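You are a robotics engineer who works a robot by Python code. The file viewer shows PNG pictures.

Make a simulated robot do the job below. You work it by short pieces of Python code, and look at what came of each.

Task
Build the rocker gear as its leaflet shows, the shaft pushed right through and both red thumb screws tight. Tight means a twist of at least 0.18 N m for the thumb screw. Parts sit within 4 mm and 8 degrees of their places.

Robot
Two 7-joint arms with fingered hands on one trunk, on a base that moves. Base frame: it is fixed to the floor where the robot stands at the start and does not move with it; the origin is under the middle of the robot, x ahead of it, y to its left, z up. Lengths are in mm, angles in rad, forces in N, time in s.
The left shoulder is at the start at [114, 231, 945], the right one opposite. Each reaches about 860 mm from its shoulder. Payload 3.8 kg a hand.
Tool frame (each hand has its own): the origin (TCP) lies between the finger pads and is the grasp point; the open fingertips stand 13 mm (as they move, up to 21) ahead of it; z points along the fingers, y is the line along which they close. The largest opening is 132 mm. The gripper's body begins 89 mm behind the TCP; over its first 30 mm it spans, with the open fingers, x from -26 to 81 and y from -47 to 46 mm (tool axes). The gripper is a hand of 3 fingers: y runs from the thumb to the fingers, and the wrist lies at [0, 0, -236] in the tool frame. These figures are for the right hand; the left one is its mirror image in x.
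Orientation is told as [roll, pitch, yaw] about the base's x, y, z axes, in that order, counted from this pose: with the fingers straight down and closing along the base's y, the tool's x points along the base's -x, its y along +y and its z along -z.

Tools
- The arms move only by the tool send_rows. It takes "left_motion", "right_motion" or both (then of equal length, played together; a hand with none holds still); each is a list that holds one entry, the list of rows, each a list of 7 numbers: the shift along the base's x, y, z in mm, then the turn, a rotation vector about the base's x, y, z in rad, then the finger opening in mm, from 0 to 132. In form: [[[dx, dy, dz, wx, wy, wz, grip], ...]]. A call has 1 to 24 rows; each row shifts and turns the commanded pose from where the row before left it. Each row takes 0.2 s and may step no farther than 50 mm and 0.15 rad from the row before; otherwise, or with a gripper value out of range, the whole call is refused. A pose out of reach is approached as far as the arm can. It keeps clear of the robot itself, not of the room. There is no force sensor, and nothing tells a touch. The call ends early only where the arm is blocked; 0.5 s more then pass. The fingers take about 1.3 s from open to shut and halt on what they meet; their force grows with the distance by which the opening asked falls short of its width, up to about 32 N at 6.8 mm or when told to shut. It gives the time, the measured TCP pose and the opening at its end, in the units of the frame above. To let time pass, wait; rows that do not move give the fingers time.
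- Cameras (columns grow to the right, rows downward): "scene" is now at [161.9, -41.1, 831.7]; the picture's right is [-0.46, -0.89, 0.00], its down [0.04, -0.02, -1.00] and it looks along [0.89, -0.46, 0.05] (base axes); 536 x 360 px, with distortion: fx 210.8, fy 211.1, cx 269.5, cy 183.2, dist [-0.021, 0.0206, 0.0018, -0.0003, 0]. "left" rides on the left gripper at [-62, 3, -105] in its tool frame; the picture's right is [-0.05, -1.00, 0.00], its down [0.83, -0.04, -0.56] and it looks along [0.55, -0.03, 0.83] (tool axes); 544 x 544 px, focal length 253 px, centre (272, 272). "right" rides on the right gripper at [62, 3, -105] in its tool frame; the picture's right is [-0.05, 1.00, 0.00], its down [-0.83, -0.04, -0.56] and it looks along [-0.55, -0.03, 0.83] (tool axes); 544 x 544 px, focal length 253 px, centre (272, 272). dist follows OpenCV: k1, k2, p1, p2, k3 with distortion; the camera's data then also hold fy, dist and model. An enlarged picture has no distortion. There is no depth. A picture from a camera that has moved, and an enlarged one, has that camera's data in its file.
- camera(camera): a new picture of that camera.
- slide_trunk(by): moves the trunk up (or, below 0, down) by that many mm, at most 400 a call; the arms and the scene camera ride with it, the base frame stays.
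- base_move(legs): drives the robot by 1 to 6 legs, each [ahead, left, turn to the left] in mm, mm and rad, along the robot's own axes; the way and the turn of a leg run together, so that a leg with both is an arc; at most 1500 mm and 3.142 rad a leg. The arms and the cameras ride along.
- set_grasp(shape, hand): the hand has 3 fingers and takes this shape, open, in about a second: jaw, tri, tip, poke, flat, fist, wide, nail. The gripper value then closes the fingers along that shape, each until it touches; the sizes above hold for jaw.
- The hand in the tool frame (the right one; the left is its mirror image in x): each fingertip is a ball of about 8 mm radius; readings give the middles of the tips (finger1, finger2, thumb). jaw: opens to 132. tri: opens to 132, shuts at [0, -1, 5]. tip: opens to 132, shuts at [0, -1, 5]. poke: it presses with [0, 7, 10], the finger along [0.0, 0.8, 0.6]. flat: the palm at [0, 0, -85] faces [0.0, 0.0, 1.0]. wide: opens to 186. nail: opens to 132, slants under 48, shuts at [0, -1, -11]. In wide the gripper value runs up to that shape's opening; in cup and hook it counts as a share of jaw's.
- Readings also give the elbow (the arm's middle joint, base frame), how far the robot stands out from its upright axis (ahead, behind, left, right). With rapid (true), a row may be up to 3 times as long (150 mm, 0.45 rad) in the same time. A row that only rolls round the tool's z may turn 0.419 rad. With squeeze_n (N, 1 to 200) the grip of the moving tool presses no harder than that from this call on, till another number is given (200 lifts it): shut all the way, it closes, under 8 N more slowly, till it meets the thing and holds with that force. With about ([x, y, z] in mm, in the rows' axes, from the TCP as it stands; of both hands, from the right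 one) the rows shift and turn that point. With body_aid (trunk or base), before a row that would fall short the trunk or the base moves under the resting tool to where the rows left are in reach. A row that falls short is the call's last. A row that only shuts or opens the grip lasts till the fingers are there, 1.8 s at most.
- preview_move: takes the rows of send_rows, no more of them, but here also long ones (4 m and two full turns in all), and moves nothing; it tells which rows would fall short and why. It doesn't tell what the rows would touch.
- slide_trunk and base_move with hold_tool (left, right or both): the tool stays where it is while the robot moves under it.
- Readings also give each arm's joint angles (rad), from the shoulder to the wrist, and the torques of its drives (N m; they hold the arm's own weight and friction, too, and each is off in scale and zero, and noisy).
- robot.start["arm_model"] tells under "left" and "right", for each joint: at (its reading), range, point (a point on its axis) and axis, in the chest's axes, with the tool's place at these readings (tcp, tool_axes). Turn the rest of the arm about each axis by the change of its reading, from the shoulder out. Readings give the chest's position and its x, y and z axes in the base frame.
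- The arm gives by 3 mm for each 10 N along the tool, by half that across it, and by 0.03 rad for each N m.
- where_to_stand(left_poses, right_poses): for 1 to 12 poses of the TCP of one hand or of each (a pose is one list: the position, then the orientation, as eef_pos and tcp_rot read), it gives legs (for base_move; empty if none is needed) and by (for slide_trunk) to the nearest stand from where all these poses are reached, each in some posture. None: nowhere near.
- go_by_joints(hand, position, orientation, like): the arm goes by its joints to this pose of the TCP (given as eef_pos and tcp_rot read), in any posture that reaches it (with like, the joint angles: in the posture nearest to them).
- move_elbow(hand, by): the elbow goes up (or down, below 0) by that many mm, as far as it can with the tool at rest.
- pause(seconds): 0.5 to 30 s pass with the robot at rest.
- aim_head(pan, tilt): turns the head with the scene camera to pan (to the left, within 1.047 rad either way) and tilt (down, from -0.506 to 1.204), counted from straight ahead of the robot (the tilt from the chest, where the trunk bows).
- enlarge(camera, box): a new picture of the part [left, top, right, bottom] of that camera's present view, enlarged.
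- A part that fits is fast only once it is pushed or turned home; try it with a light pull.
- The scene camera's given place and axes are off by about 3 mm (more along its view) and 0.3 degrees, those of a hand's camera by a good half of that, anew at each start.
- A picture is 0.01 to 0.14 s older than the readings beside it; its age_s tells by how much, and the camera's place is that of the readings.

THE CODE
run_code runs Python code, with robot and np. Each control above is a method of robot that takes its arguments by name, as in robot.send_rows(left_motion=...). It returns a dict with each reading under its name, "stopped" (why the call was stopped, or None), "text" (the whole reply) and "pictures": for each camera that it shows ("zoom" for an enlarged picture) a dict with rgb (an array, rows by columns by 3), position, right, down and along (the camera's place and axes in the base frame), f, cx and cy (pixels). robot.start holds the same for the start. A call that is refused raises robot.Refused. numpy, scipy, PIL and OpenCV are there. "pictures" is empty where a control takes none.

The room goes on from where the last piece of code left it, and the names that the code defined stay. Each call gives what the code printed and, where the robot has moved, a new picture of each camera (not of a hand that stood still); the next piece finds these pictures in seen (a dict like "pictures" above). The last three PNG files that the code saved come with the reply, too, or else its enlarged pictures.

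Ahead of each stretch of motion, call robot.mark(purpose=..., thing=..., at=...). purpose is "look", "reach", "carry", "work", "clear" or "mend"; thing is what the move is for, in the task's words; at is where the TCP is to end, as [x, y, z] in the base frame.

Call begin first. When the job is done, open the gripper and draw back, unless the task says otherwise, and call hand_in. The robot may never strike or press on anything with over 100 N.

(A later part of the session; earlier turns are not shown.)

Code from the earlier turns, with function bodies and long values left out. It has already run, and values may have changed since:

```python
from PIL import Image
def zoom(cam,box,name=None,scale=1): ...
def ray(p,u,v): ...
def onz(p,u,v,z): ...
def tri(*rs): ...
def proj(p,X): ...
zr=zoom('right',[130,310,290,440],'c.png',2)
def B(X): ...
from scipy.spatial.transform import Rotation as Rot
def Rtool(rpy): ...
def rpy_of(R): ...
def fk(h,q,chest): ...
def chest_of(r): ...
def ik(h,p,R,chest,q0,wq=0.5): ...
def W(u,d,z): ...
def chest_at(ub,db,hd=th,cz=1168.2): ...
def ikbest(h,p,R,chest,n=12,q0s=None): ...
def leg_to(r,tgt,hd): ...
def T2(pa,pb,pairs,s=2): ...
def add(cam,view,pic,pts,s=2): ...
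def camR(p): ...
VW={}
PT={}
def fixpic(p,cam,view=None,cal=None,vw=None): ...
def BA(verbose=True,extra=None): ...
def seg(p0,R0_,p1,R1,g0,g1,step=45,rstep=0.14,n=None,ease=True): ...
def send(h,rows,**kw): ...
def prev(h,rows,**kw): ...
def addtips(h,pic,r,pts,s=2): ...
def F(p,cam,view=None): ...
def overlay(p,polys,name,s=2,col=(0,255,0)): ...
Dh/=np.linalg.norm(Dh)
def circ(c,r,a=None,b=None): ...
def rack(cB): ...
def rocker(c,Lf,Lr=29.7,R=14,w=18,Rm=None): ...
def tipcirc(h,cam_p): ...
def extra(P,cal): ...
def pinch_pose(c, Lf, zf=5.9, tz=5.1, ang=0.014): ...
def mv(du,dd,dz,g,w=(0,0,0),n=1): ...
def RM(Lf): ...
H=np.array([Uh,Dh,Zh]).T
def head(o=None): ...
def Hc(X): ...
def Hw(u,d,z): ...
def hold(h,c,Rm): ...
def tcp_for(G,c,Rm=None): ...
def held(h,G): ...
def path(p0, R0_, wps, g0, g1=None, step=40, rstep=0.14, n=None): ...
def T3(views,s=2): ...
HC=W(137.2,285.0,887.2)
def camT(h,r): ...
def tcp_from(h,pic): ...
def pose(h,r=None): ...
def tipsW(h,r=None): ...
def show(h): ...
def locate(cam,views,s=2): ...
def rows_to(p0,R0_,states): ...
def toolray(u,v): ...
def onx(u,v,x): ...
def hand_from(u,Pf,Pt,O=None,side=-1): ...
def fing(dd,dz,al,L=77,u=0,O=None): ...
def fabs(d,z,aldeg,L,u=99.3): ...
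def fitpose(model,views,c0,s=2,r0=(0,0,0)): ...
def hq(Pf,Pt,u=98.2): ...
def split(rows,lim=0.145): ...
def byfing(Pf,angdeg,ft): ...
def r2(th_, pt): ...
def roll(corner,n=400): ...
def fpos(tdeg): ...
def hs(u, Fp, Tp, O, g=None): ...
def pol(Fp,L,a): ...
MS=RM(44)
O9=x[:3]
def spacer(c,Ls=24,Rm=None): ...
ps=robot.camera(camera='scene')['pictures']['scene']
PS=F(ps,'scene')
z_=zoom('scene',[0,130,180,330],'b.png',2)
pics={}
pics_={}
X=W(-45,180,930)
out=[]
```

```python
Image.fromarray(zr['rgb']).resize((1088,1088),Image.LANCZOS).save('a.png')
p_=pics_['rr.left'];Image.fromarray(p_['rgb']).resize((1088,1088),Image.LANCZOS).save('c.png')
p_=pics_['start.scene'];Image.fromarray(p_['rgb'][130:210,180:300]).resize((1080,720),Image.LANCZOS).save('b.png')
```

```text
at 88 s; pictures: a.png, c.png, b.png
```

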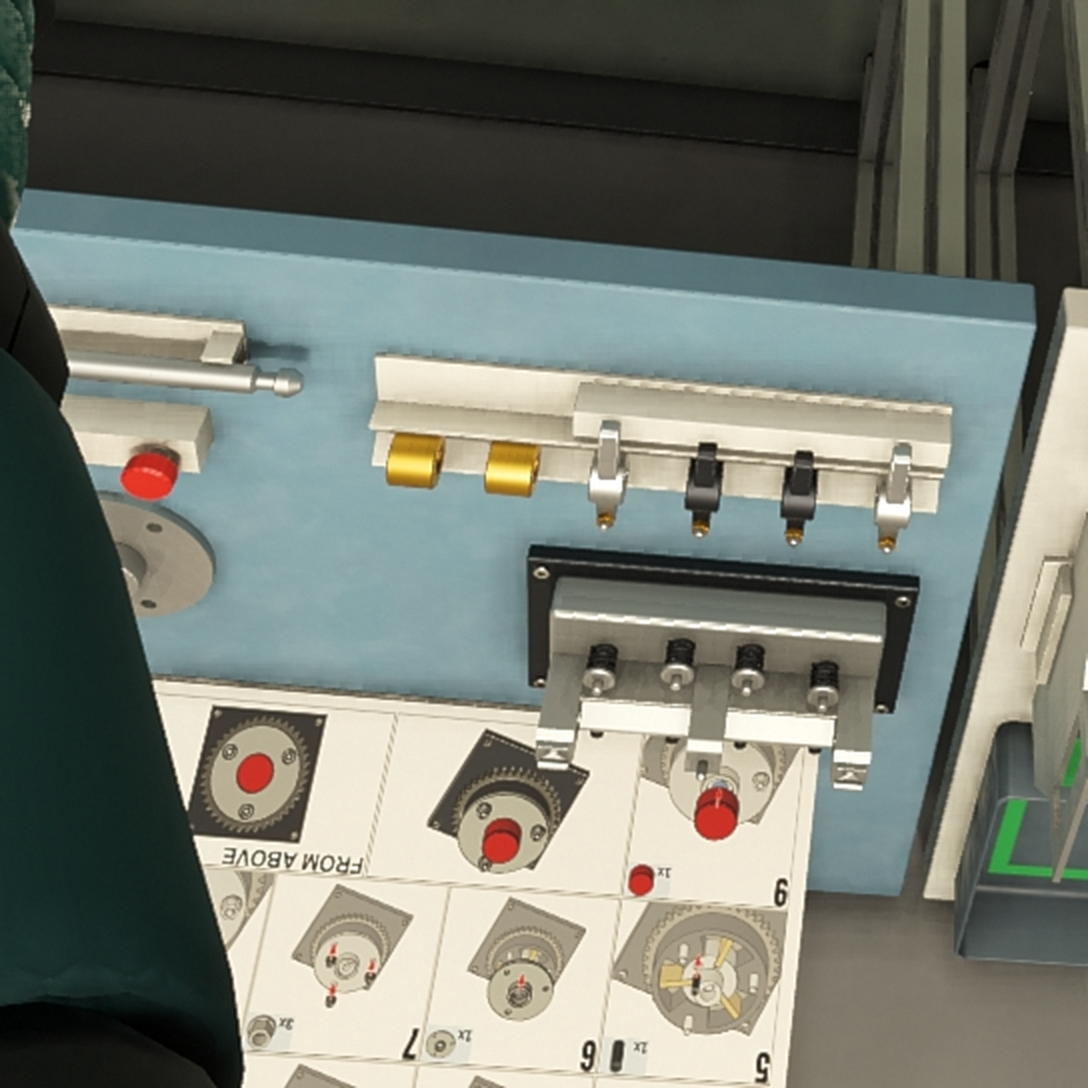

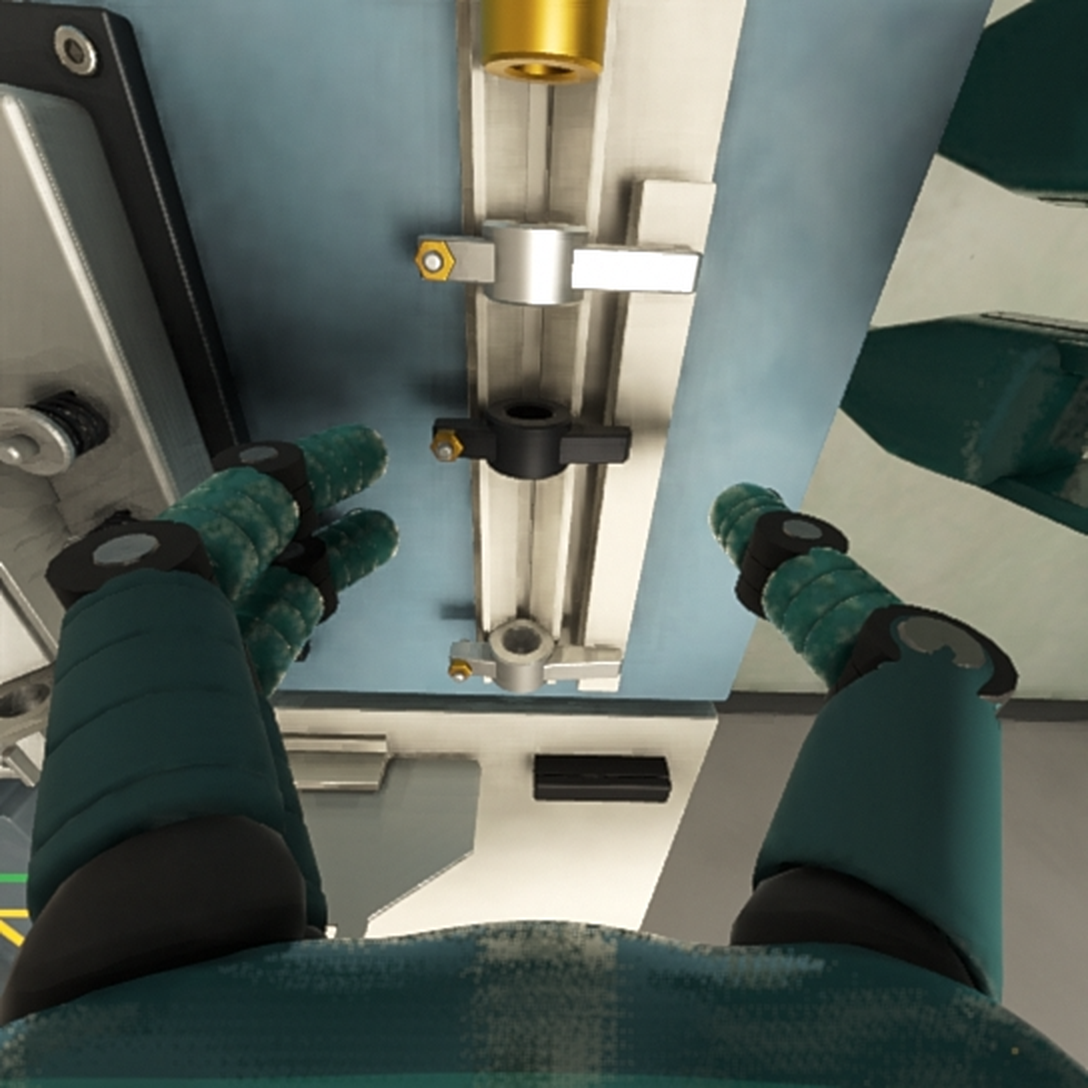

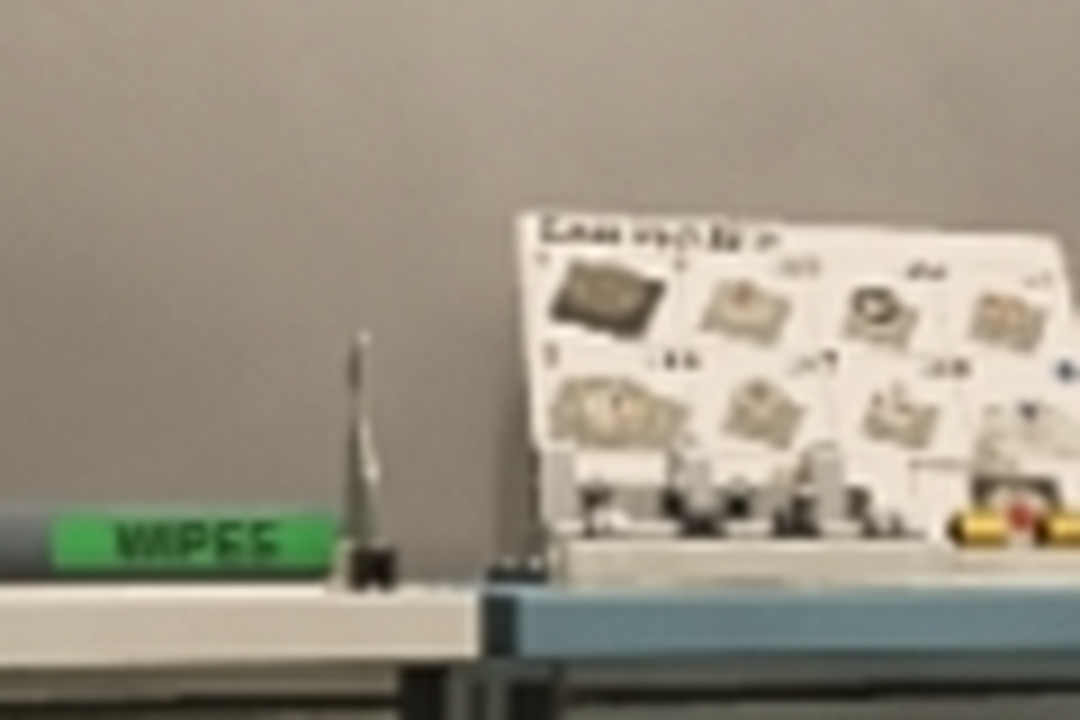

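```python
p0,R0_=pose('left')
Os=W(54.2,113.6,846.7)
pe,Re,ge=hs(0,(-24.5,4.5+24),(40.8,3.3+24),Os)
Rmid=Rot.from_rotvec(0.5*Rot.from_matrix(Re@R0_.T).as_rotvec()).as_matrix()@R0_
rows=path(p0,R0_,[(p0+[0,0,20],R0_),(W(118,198,922),Rmid),(W(66,135,899),Re),(pe,Re)],47.87,step=36)
print(np.round(rows,2))
robot.mark(purpose='reach',thing='second long silver rocker',at=[float(v) for v in pe-[0,0,25]])
r=send('left',rows)
pl=robot.camera(camera='left')['pictures']['left']
c_=proj(F(pl,'left'),W(54.2,113.6,852))[0]
s1=zoom('left',[c_[0]-90,c_[1]-90,c_[0]+90,c_[1]+90],'c.png',2)
ps=robot.camera(camera='scene')['pictures']['scene']
c_=proj(F(ps,'scene'),Hw(35,-5,0))[0]
gs=zoom('scene',[c_[0]-45,c_[1]-32,c_[0]+45,c_[1]+28],None,2)
GS=F(gs,'scene');overlay(GS,rocker(Hw(19,0,0),44),'b.png')
```

```text
[[  0.     0.    15.9    0.     0.     0.    47.87]
 [-20.92  18.14   4.06   0.01   0.04   0.    47.87]
 [-24.02  20.83  -0.05   0.01   0.05   0.    47.87]
 [-21.81  22.2   -4.07   0.01   0.04   0.    47.87]
 [-19.31  23.74  -8.62   0.01   0.04   0.    47.87]
 [-19.31  23.74  -8.62   0.01   0.04   0.    47.87]
 [-10.44  13.2  -13.48   0.     0.01   0.    47.87]
 [ -4.61   5.91  -8.22   0.     0.     0.    47.87]]
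t 90.3 stop None | left B [ 53.5 118.4 881.7] H [ -85.6 -165.6   -5.5] rot [0.037, 0.007, 1.389] w 49.0 tips [[-11.9, 33.6, 4.4], [12.0, 32.9, 5.1], [0.5, -32.9, 4.1]] q [2.124, 1.005, -2.129, 2.236, -1.485, 0.855, 1.491] tau [11.4, 1.21, 4.93, -1.35, 0.0, 0.09, -0.17]
at 90 s; pictures: scene, left, c.png, b.png
```

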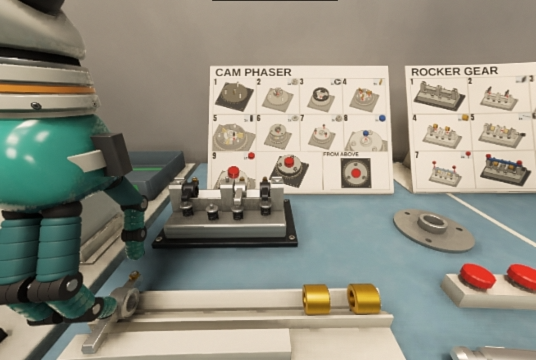

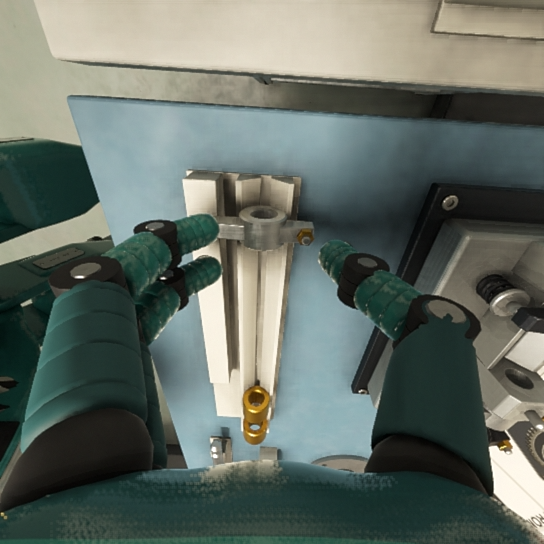

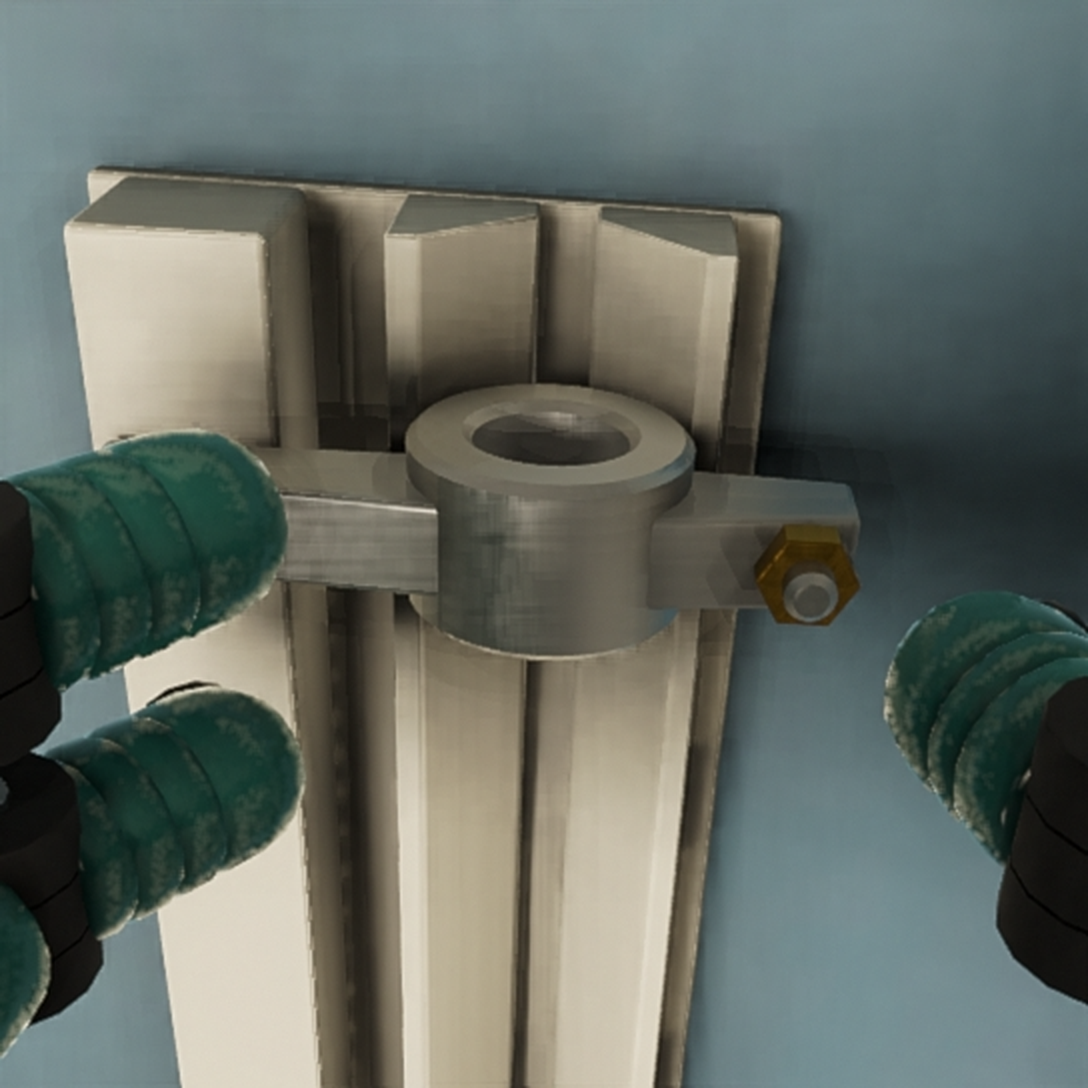

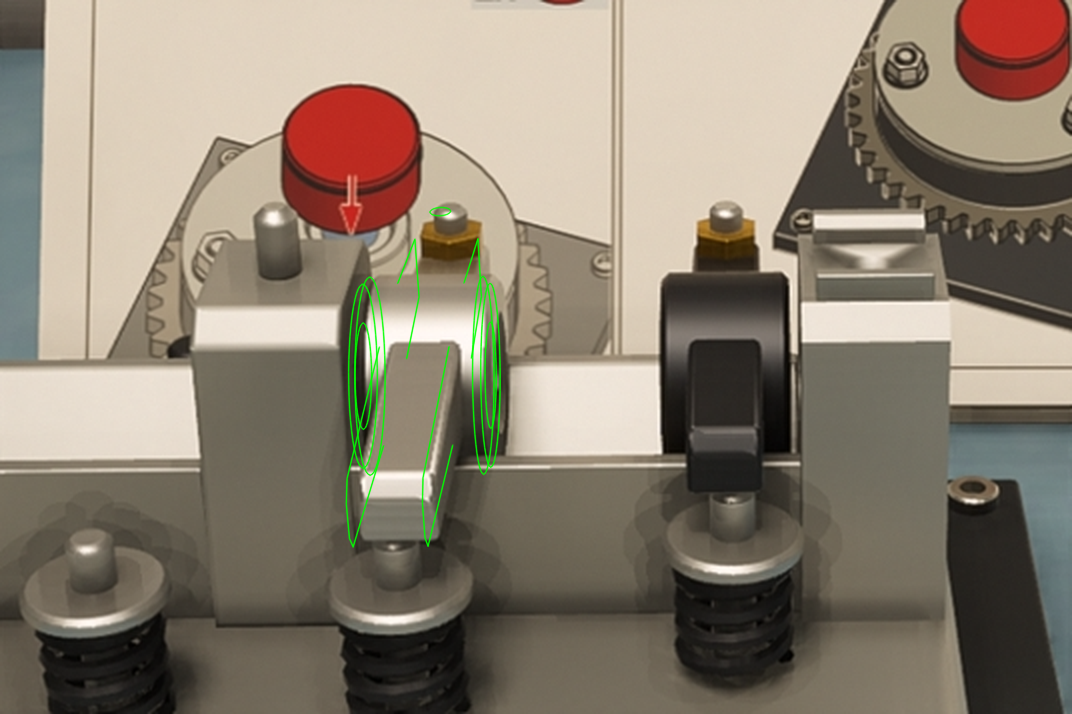

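```python
def onplane(p,u,v,n,X):
    o,d=ray(p,u,v);return o+d*((X-o)@n)/(d@n)
for uv in[(451,211),(726,210)]: print(Hc(onplane(GS,(uv[0]+.5)/2,(uv[1]+.5)/2,Dh,Hw(0,25,0))).round(2))
for uv in[(196,352),(338,349),(803,344),(948,340)]: print('ped',Hc(onplane(GS,(uv[0]+.5)/2,(uv[1]+.5)/2,Dh,Hw(0,-15,0))).round(2))
S1=F(s1,'left')
c,Rm=fitpose(MS,[(S1,{'nut':(809,600),'rL':(437,512),'rR':(437,592),'bL':(653,526),'bR':(650,607),'fL':(551,437)})],W(54,113,847))
for t in tipsW('left'): print(B(t).round(1),(H.T@(t-c)).round(1))
o,d=ray(S1,551.5/2,437.5/2);print(B(o+d*(846.7-o[2])/d[2]))
o,d=ray(S1,809.5/2,600.5/2);print(B(o+d*(861.0-o[2])/d[2]),B(PT['nutA']))
```

```text
[20.65 25.   14.3 ]
[61.37 25.   14.14]
ped [ -9.45 -15.    11.61]
ped [  9.59 -15.    11.9 ]
ped [ 71.98 -15.    12.11]
ped [ 91.46 -15.    12.55]
fit [ 54.14 113.26 846.58] rot(u,d,z) deg [-1.5 -1.6 -0.6] rms 0.19
[ 42.2  84.5 878.5] [-12.3 -28.7  31.9]
[ 66.1  85.5 877.9] [ 11.6 -27.9  31.3]
[ 53.5 151.1 876.4] [-0.2 37.9 29.8]
[ 45.29 113.13 846.7 ]
[ 53.44 138.5  861.  ] [ 53.84 138.54 861.39]
at 90 s; pictures: none, as the robot has not moved
```

```python
Os=W(54.2,113.2,846.7)
p0,R0_=pose('left')
st=[hs(0,(-25.5,23),(40.6,21.8),Os,47.87),hs(0,(-23.8,12.5),(42.3,11.3),Os,47.87),hs(0,(-23.0,5.5),(43.1,4.3),Os,47.87),hs(0,(-22.8,2.6),(43.3,1.4),Os,47.87),hs(0,(-21.3,2.5),(38.5,1.5),Os,43),hs(0,(-19.9,2.5),(35.9,1.5),Os,33)]
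st+=[st[-1]]
rows=rows_to(p0,R0_,st);print(np.round(rows,2))
r=send('left',rows,squeeze_n=10)
pl=robot.camera(camera='left')['pictures']['left']
c_=proj(F(pl,'left'),W(54.2,115,850))[0]
s2=zoom('left',[c_[0]-100,c_[1]-100,c_[0]+100,c_[1]+100],'c.png',2)
```

```text
[[  1.65  -0.96  -8.18   0.01  -0.01  -0.    47.87]
 [  1.67  -0.32 -10.5    0.     0.     0.    47.87]
 [  0.79  -0.15  -7.     0.     0.     0.    47.87]
 [  0.2   -0.04  -2.9    0.     0.     0.    47.87]
 [ -1.62   0.31   0.     0.     0.    -0.    43.  ]
 [ -0.58   0.11   0.     0.     0.     0.    33.  ]
 [  0.     0.     0.     0.     0.     0.    33.  ]]
t 92.1 stop None | left B [ 54.3 122.7 851.8] H [ -84.8 -161.3  -35.4] rot [0.036, -0.003, 1.377] w 39.3 tips [[-12.4, 28.2, 5.2], [12.0, 27.1, 4.9], [0.4, -26.8, 3.8]] q [2.054, 0.949, -2.143, 2.194, -1.559, 0.827, 1.524] tau [12.21, 2.04, 4.72, -0.07, -0.13, -0.3, -0.09]
at 92 s; pictures: scene, left, c.png
```

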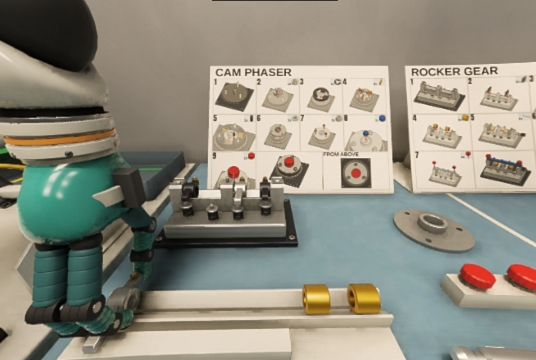

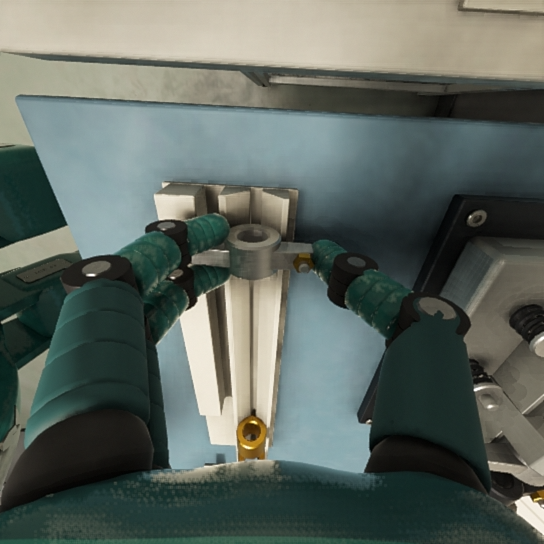

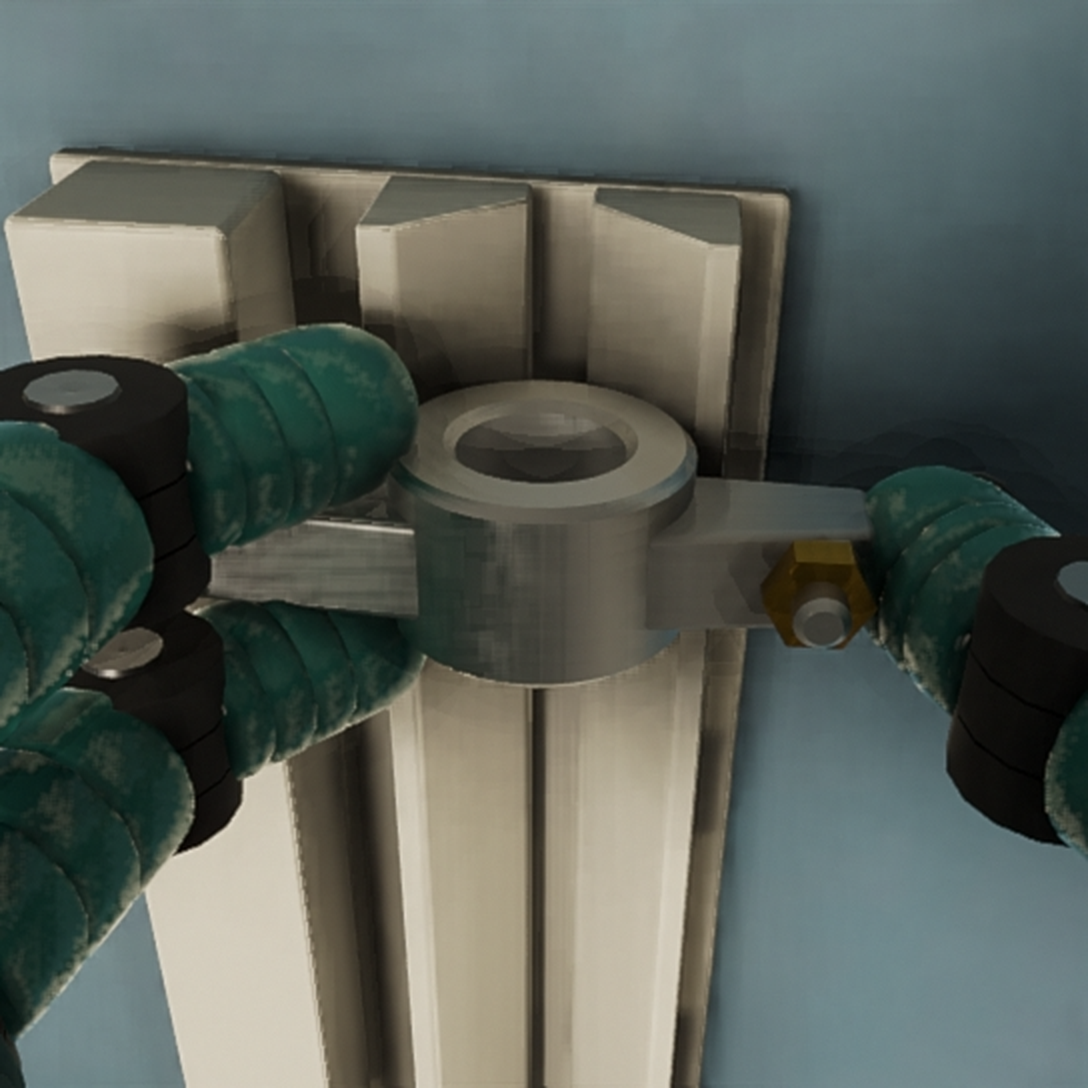

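```python
S2=F(s2,'left')
c,Rm=fitpose(MS,[(S2,{'nut':(823,626),'rL':(416,530),'rR':(417,616),'bL':(650,543),'bR':(646,630),'fL':(540,447)})],W(54,113,847))
tp=tipsW('left')
for t in tp: print(B(t).round(1),(H.T@(t-c)).round(1))
Rm=H@Rot.from_rotvec(np.radians([-0.5,-0.5,-0.8])).as_matrix()
G=hold('left',c,Rm)
p0,R0_=pose('left')
pe,Re=tcp_for(G,Hw(-23,-8,25)-O9)
wps=[(p0+[0,0,26],R0_),(tcp_for(G,W(68,143,901))[0],Re),(tcp_for(G,W(102,220,918))[0],Re),(pe,Re)]
rows=path(p0,R0_,wps,33,step=32)
print(np.round(rows,1),rpy_of(Re))
robot.mark(purpose='carry',thing='long silver rocker to the left inner place',at=[float(v) for v in pe-[0,0,25]])
r=send('left',rows)
pl9=pl=robot.camera(camera='left')['pictures']['left']
c_=proj(F(pl,'left'),Hw(-20,-5,15))[0]
g9=zoom('left',[c_[0]-100,c_[1]-100,c_[0]+100,c_[1]+100],'c.png',2)
Image.fromarray(pl['rgb']).resize((1088,1088),Image.LANCZOS).save('a.png')
ps=robot.camera(camera='scene')['pictures']['scene']
c_=proj(F(ps,'scene'),Hw(-25,-5,10))[0]
gs=zoom('scene',[c_[0]-45,c_[1]-32,c_[0]+45,c_[1]+28],None,2)
GS=F(gs,'scene');overlay(GS,rocker(Hw(-63,0,0),33),'b.png')
```

```text
fit [ 54.6  114.21 846.93] rot(u,d,z) deg [-2.5 -4.2 -1.5] rms 0.16
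[ 42.   94.3 847.6] [-12.8 -19.7   0.7]
[ 66.4  95.5 847.8] [ 11.6 -18.8   0.9]
[ 54.5 149.4 847. ] [ 0.3 35.2  0.1]
[[  0.    0.   14.2   0.    0.    0.   33. ]
 [ 10.   -7.3  22.8   0.   -0.    0.   33. ]
 [ 17.6 -12.8  17.7   0.   -0.    0.   33. ]
 [ 22.7 -16.    5.6   0.    0.    0.   33. ]
 [ 22.7 -16.    5.6   0.    0.    0.   33. ]
 [ 22.9 -15.7   5.1   0.    0.    0.   33. ]
 [ 25.7 -11.6  -2.7   0.    0.    0.   33. ]
 [ 18.   -8.1  -1.9   0.    0.    0.   33. ]
 [  9.   -4.   -0.9   0.    0.    0.   33. ]] [ 0.03 -0.01  1.39]
t 94.4 stop None | left B [116.1 286.6 917.3] H [-21.1   1.9  30.1] rot [0.025, -0.015, 1.395] w 38.9 tips [[-12.2, 27.0, 4.5], [12.0, 27.1, 4.9], [0.4, -26.8, 3.8]] q [2.021, 0.728, -1.922, 1.491, -1.138, 1.126, 1.018] tau [16.61, 4.34, 5.61, -2.74, -0.13, -0.02, -0.09]
at 94 s; pictures: scene, left, c.png, a.png, b.png
```

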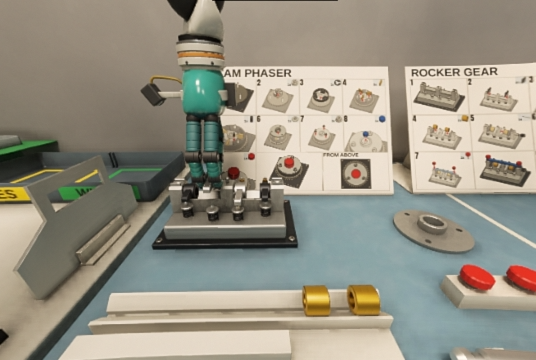

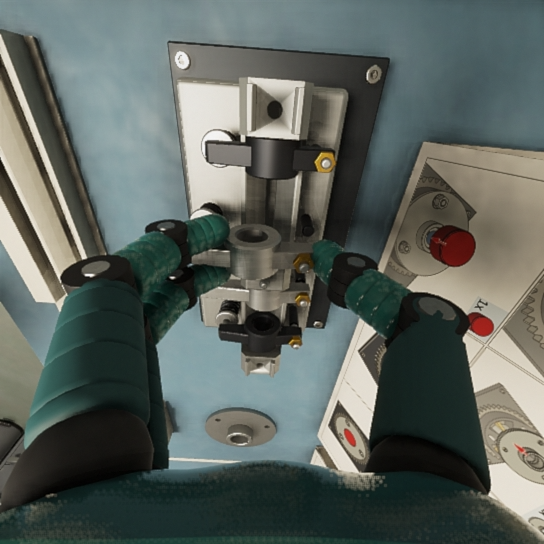

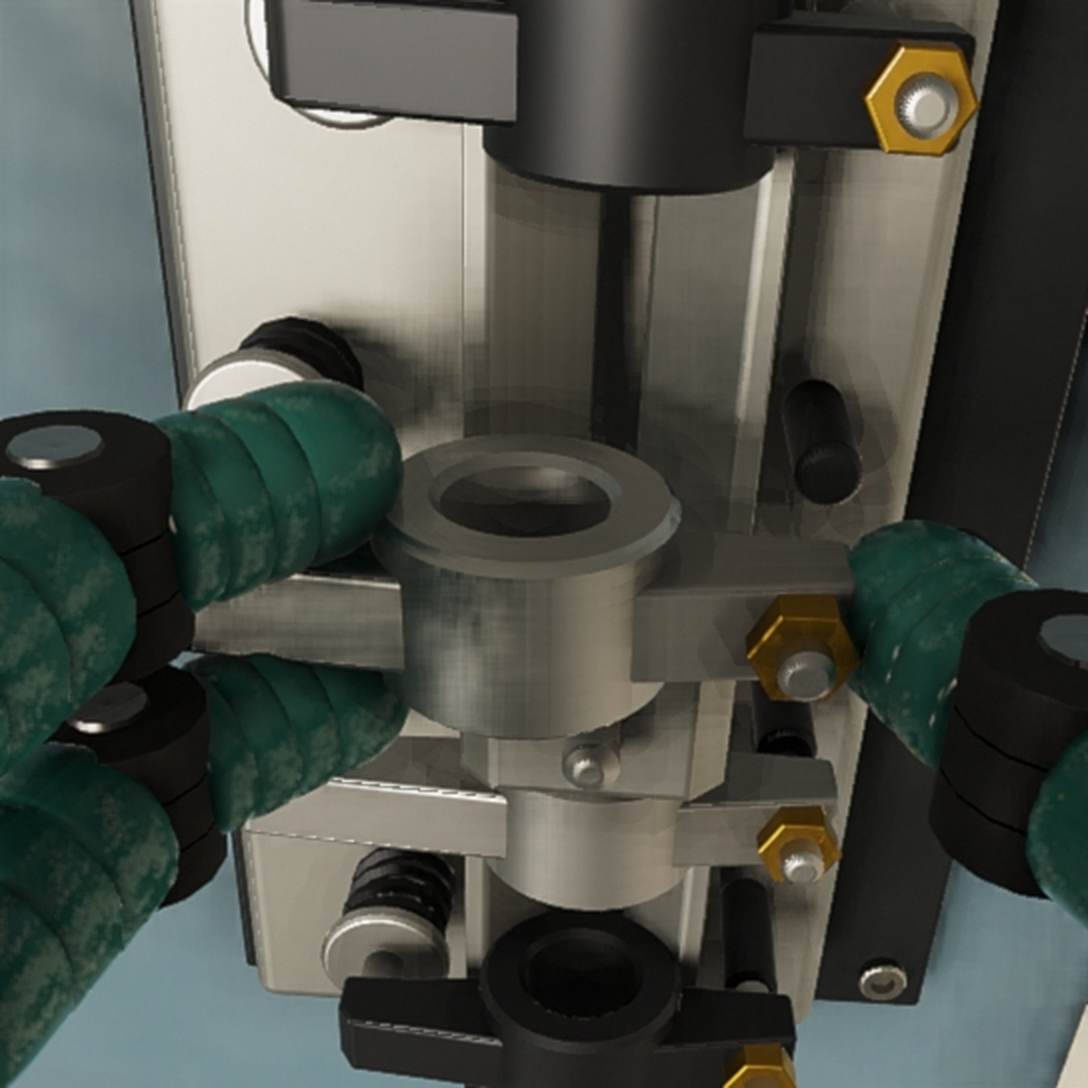

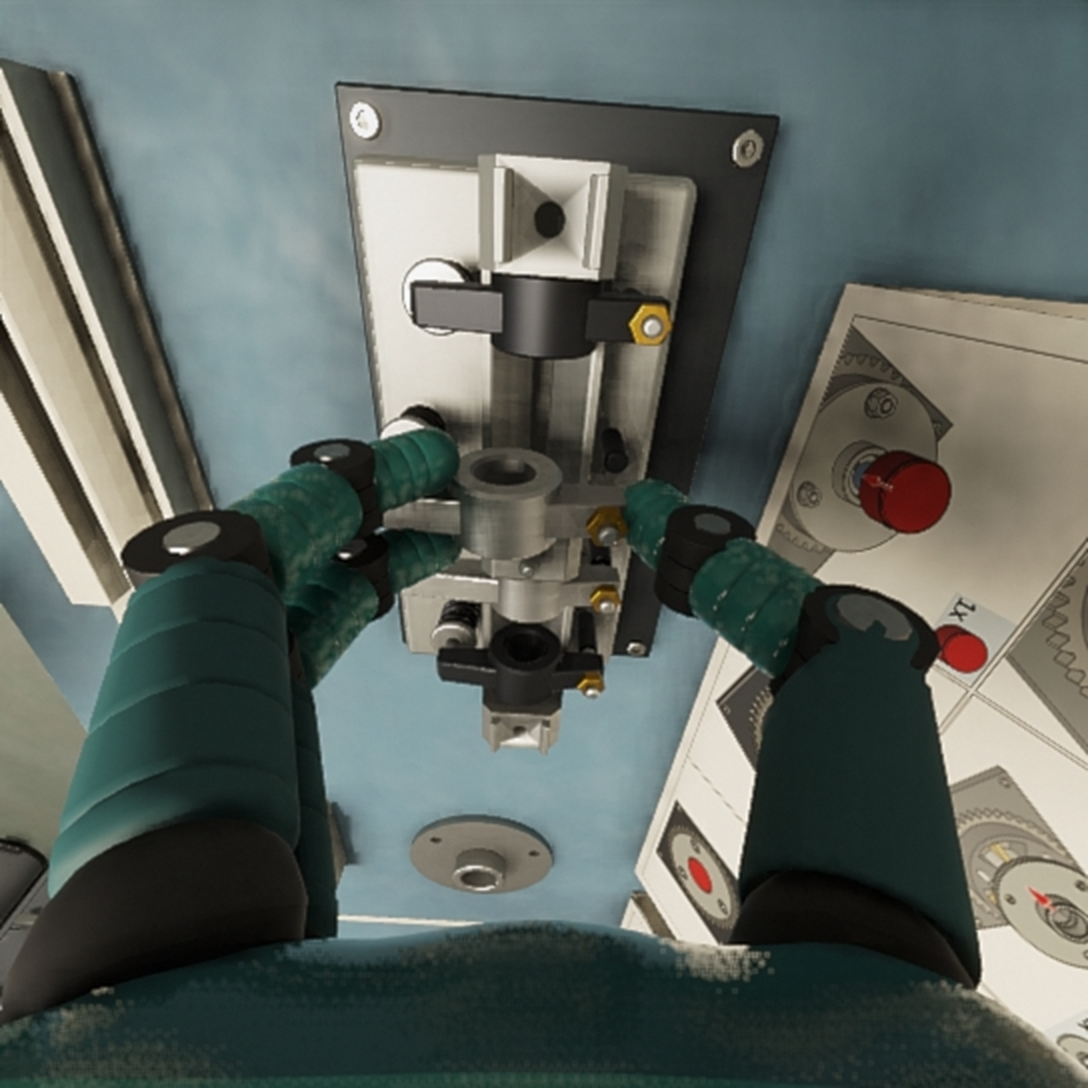

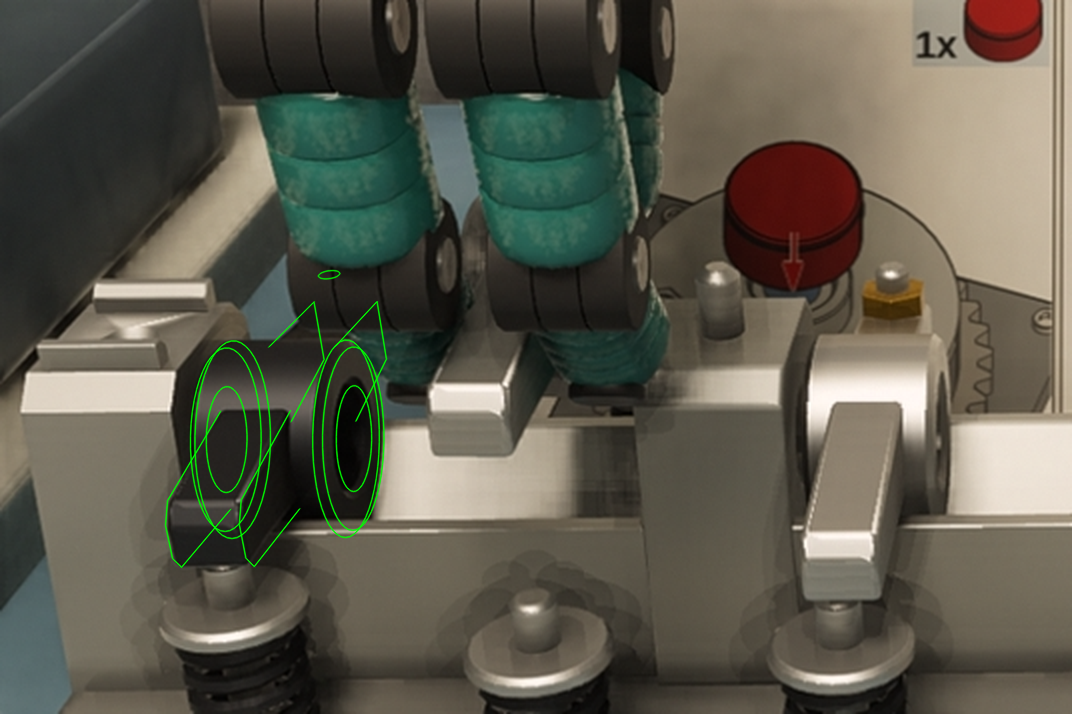

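```python
print(Hc(PT['P1']),Hc(PT['P3']),Hc(PT['P4']),Hc(PT['FL']),Hc(PT['pin']))
PT['P2']=Hw(-19.5,25,-7.4);PT['n3']=Hw(20.65,25,14.3);PT['n1']=Hw(-62.9,25,14.3)
x=locate('left',[(pl9,{'FL':(364,121),'plFL':(336,83),'pin':(527,570),'n1':(652,326)}),(g9,{'P2':(829,473),'pin':(588,770),'n3':(802,867),'n1':(928,106)})])
VW['l9']=x;O9=x[:3]
G9=F(g9,'left','l9')
c,Rm=fitpose(MS,[(G9,{'nut':(806,680),'rL':(401,583),'rR':(403,669),'bL':(635,596),'bR':(631,683),'fL':(525,500)})],Hw(-23,-8,27))
print('silver',Hc(c))
print(proj(GS,c+Rm@np.array([0,-44,1.5]))*2, proj(GS,PT['V2'])*2,Hc(onplane(GS,467.5/2,436.5/2,Dh,c-Dh*44)))
for t in tipsW('left'): print(Hc(t+O9).round(1))
```

```text
[-62.3   24.73  -7.36] [19.3  25.3  -7.57] [62.36 25.32 -7.5 ] [-102.99  -57.42  -53.05] [-0.17  0.11 24.98]
cam corr H [ 0.52 -0.13  0.67] [ 2.3  2.1 -1.8] res [ 0.  -0.4 -0.4  0.   0.5 -0.4  0.1  0.2 -0.   0.5  0.2 -0.6 -0.4  0.3
 -0.1  0.1]
fit [116.88 277.75 912.38] rot(u,d,z) deg [-1.6 -3.  -0.6] rms 0.17
silver [-20.41  -7.02  25.18]
[[469.58 430.38]] [[534.37 601.29]] [-21.28 -51.02  27.12]
[-32.6 -25.5  27.1]
[ -8.4 -25.4  26.3]
[-20.5  28.4  26.3]
at 94 s; pictures: none, as the robot has not moved
```

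```python
Rm=H@Rot.from_rotvec(np.radians([-1.0,-0.7,-0.3])).as_matrix()
G=hold('left',Hw(-20.7,-7,24.8),Rm)
p0,R0_=pose('left')
wp=[(-20.7,-6.6,19),(-20.3,-5.9,11),(-19.2,-5,6.3),(-18.4,-3.8,3.5),(-18.4,-3,2.0)]
st=[tcp_for(G,Hw(*w))+(33,) for w in wp]
rows=rows_to(p0,R0_,st)
r=send('left',rows)
print(Hc(held('left',G)[0]).round(1),[Hc(t+O9).round(1) for t in tipsW('left')])
pl=robot.camera(camera='left')['pictures']['left']
c_=proj(F(pl,'left'),Hw(-19,0,0))[0]
g10=zoom('left',[c_[0]-100,c_[1]-110,c_[0]+100,c_[1]+90],'c.png',2)
ps=robot.camera(camera='scene')['pictures']['scene']
c_=proj(F(ps,'scene'),Hw(-25,-5,5))[0]
gs=zoom('scene',[c_[0]-45,c_[1]-32,c_[0]+45,c_[1]+28],'b.png',2)
```

```text
t 95.7 stop None | left B [118.1 290.4 894.4] H [-19.    5.6   7.2] rot [0.008, -0.022, 1.4] w 38.7 tips [[-11.6, 28.0, 5.3], [12.0, 27.6, 5.3], [0.4, -26.8, 3.8]] q [2.004, 0.691, -1.96, 1.473, -1.159, 1.073, 1.037] tau [15.08, 4.48, 5.59, -3.61, -0.4, -0.21, -0.15]
[-18.6  -3.1   1.8] [array([-29.8, -22.7,   3.1]), array([ -6.2, -21.9,   2.5]), array([-18.6,  32.3,   3.9])]
at 96 s; pictures: scene, left, c.png, b.png
```

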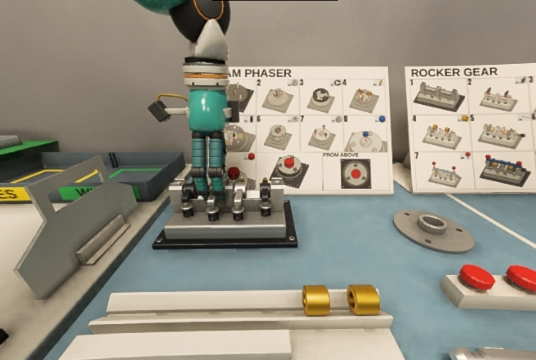

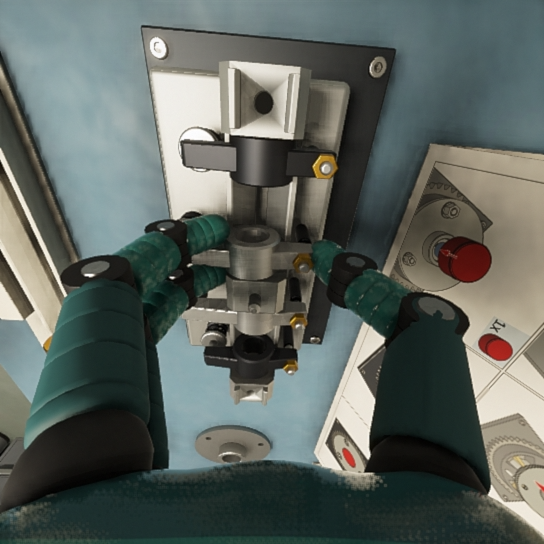

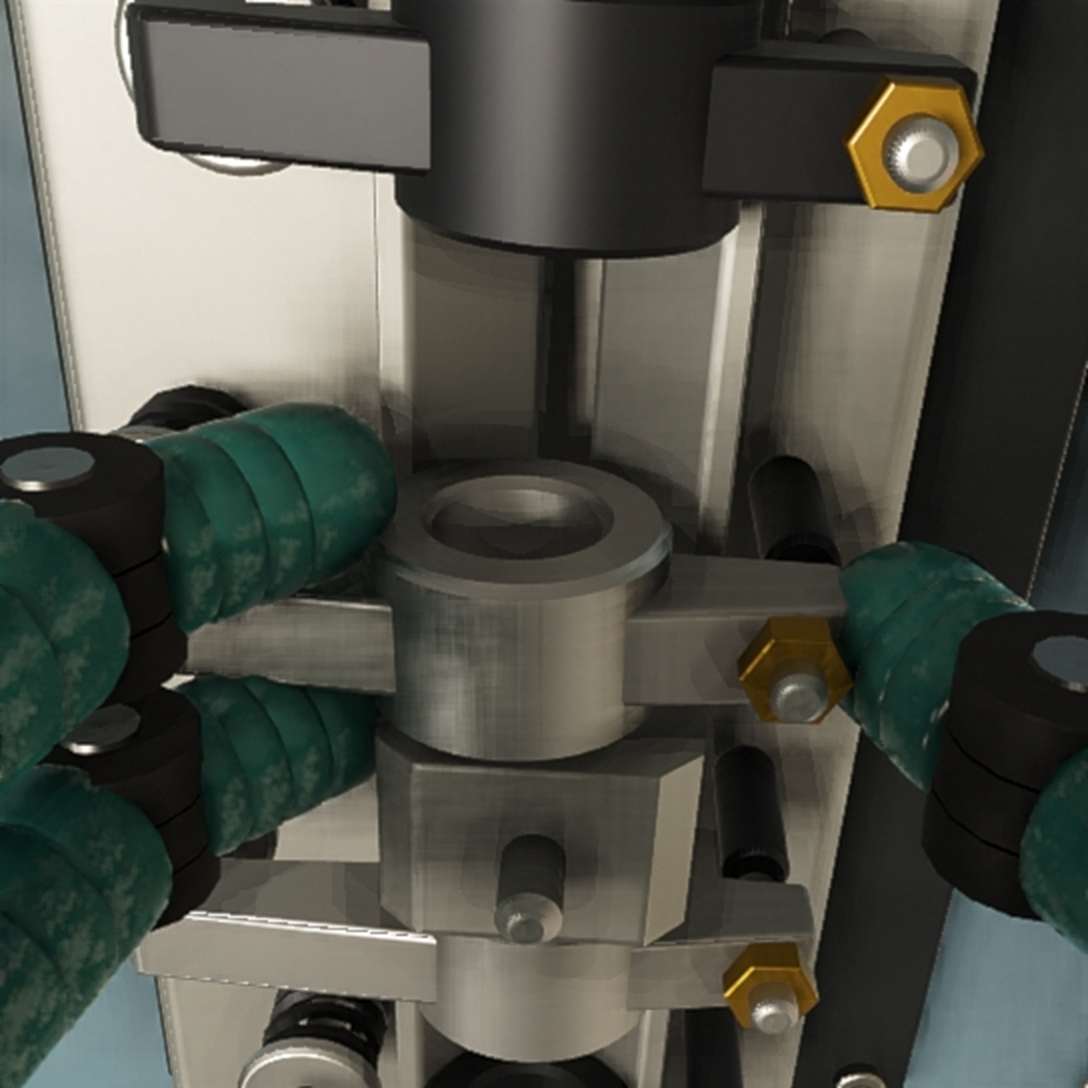

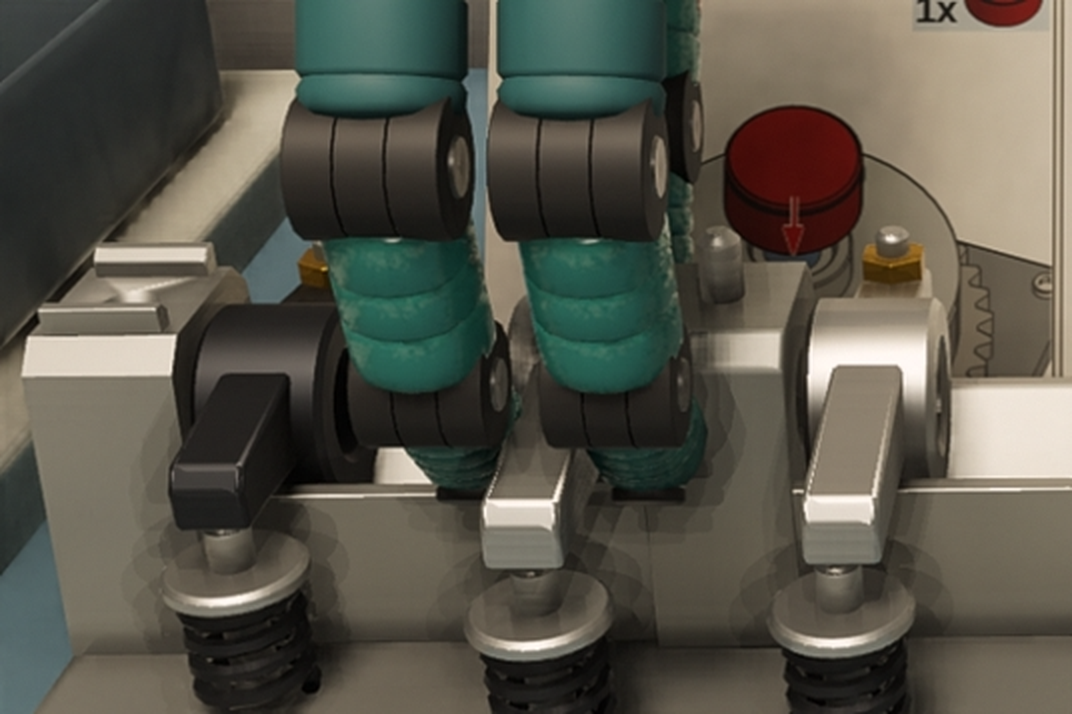

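```python
pc,Rc=pose('left')
O=HC-O9;Fp=(-22.8,3.2);u=-18.7
seq=[(Fp,pol(Fp,63,0.5)),(Fp,pol(Fp,63,8)),(Fp,pol(Fp,63,15.5)),(Fp,pol(Fp,63,23)),(Fp,pol(Fp,53.5,29)),(Fp,pol(Fp,44,32.5)),(Fp,pol(Fp,38.5,30)),(Fp,pol(Fp,38.5,23.5)),(Fp,pol(Fp,38.5,21.8))]
T=(11.8,17.4)
seq+=[((d_,3.2),T) for d_ in(-29,-35,-41,-47,-52,-52)]
st=[hs(u,a,b,O) for a,b in seq]
rows=rows_to(pc,Rc,st);print(np.round(rows,2))
robot.mark(purpose='clear',thing='long silver rocker at the left inner place',at=[float(v) for v in st[-1][0]])
r=send('left',rows)
print([Hc(t+O9).round(1) for t in tipsW('left')])
pl=robot.camera(camera='left')['pictures']['left']
c_=proj(F(pl,'left'),Hw(-19,-15,0))[0]
g10=zoom('left',[c_[0]-100,c_[1]-110,c_[0]+100,c_[1]+90],'c.png',2)
```

```text
[[ 2.51 -0.28 -0.01 -0.02  0.   -0.02 46.  ]
 [-0.86  0.16  3.98 -0.02 -0.13  0.   46.  ]
 [-1.36  0.26  3.84 -0.02 -0.13  0.   46.  ]
 [-1.84  0.35  3.62 -0.02 -0.13  0.   46.  ]
 [-5.87  1.11  0.41 -0.02 -0.1   0.   36.5 ]
 [-4.95  0.93 -1.31 -0.01 -0.06  0.   27.  ]
 [-1.69  0.32 -2.06  0.01  0.05  0.   21.5 ]
 [ 1.38 -0.26 -1.66  0.02  0.11 -0.   21.5 ]
 [ 0.33 -0.06 -0.46  0.01  0.03 -0.   21.5 ]
 [-3.44  0.65  0.04  0.01  0.04  0.   26.2 ]
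 [-2.8   0.53  0.07  0.01  0.04  0.   31.91]
 [-2.83  0.53  0.05  0.01  0.03  0.   37.68]
 [-2.85  0.54  0.04  0.    0.02 -0.   43.49]
 [-2.39  0.45  0.03  0.    0.02  0.   48.36]
 [ 0.    0.    0.    0.    0.    0.   48.36]]
t 99.2 stop None | left B [118.3 263.2 900.5] H [-19.1 -21.6  13.3] rot [-0.203, -0.004, 1.384] w 53.3 tips [[-12.5, 35.4, 4.9], [12.7, 34.1, 5.7], [-0.4, -35.5, 3.6]] q [2.176, 0.744, -2.122, 1.829, -1.442, 0.813, 1.417] tau [14.27, 3.82, 5.72, -3.03, -0.21, 0.13, -0.2]
[array([-31.1, -55.4,   2.1]), array([ -5.9, -54. ,   1.5]), array([-19. ,  13.8,  17.6])]
at 99 s; pictures: scene, left, c.png
```

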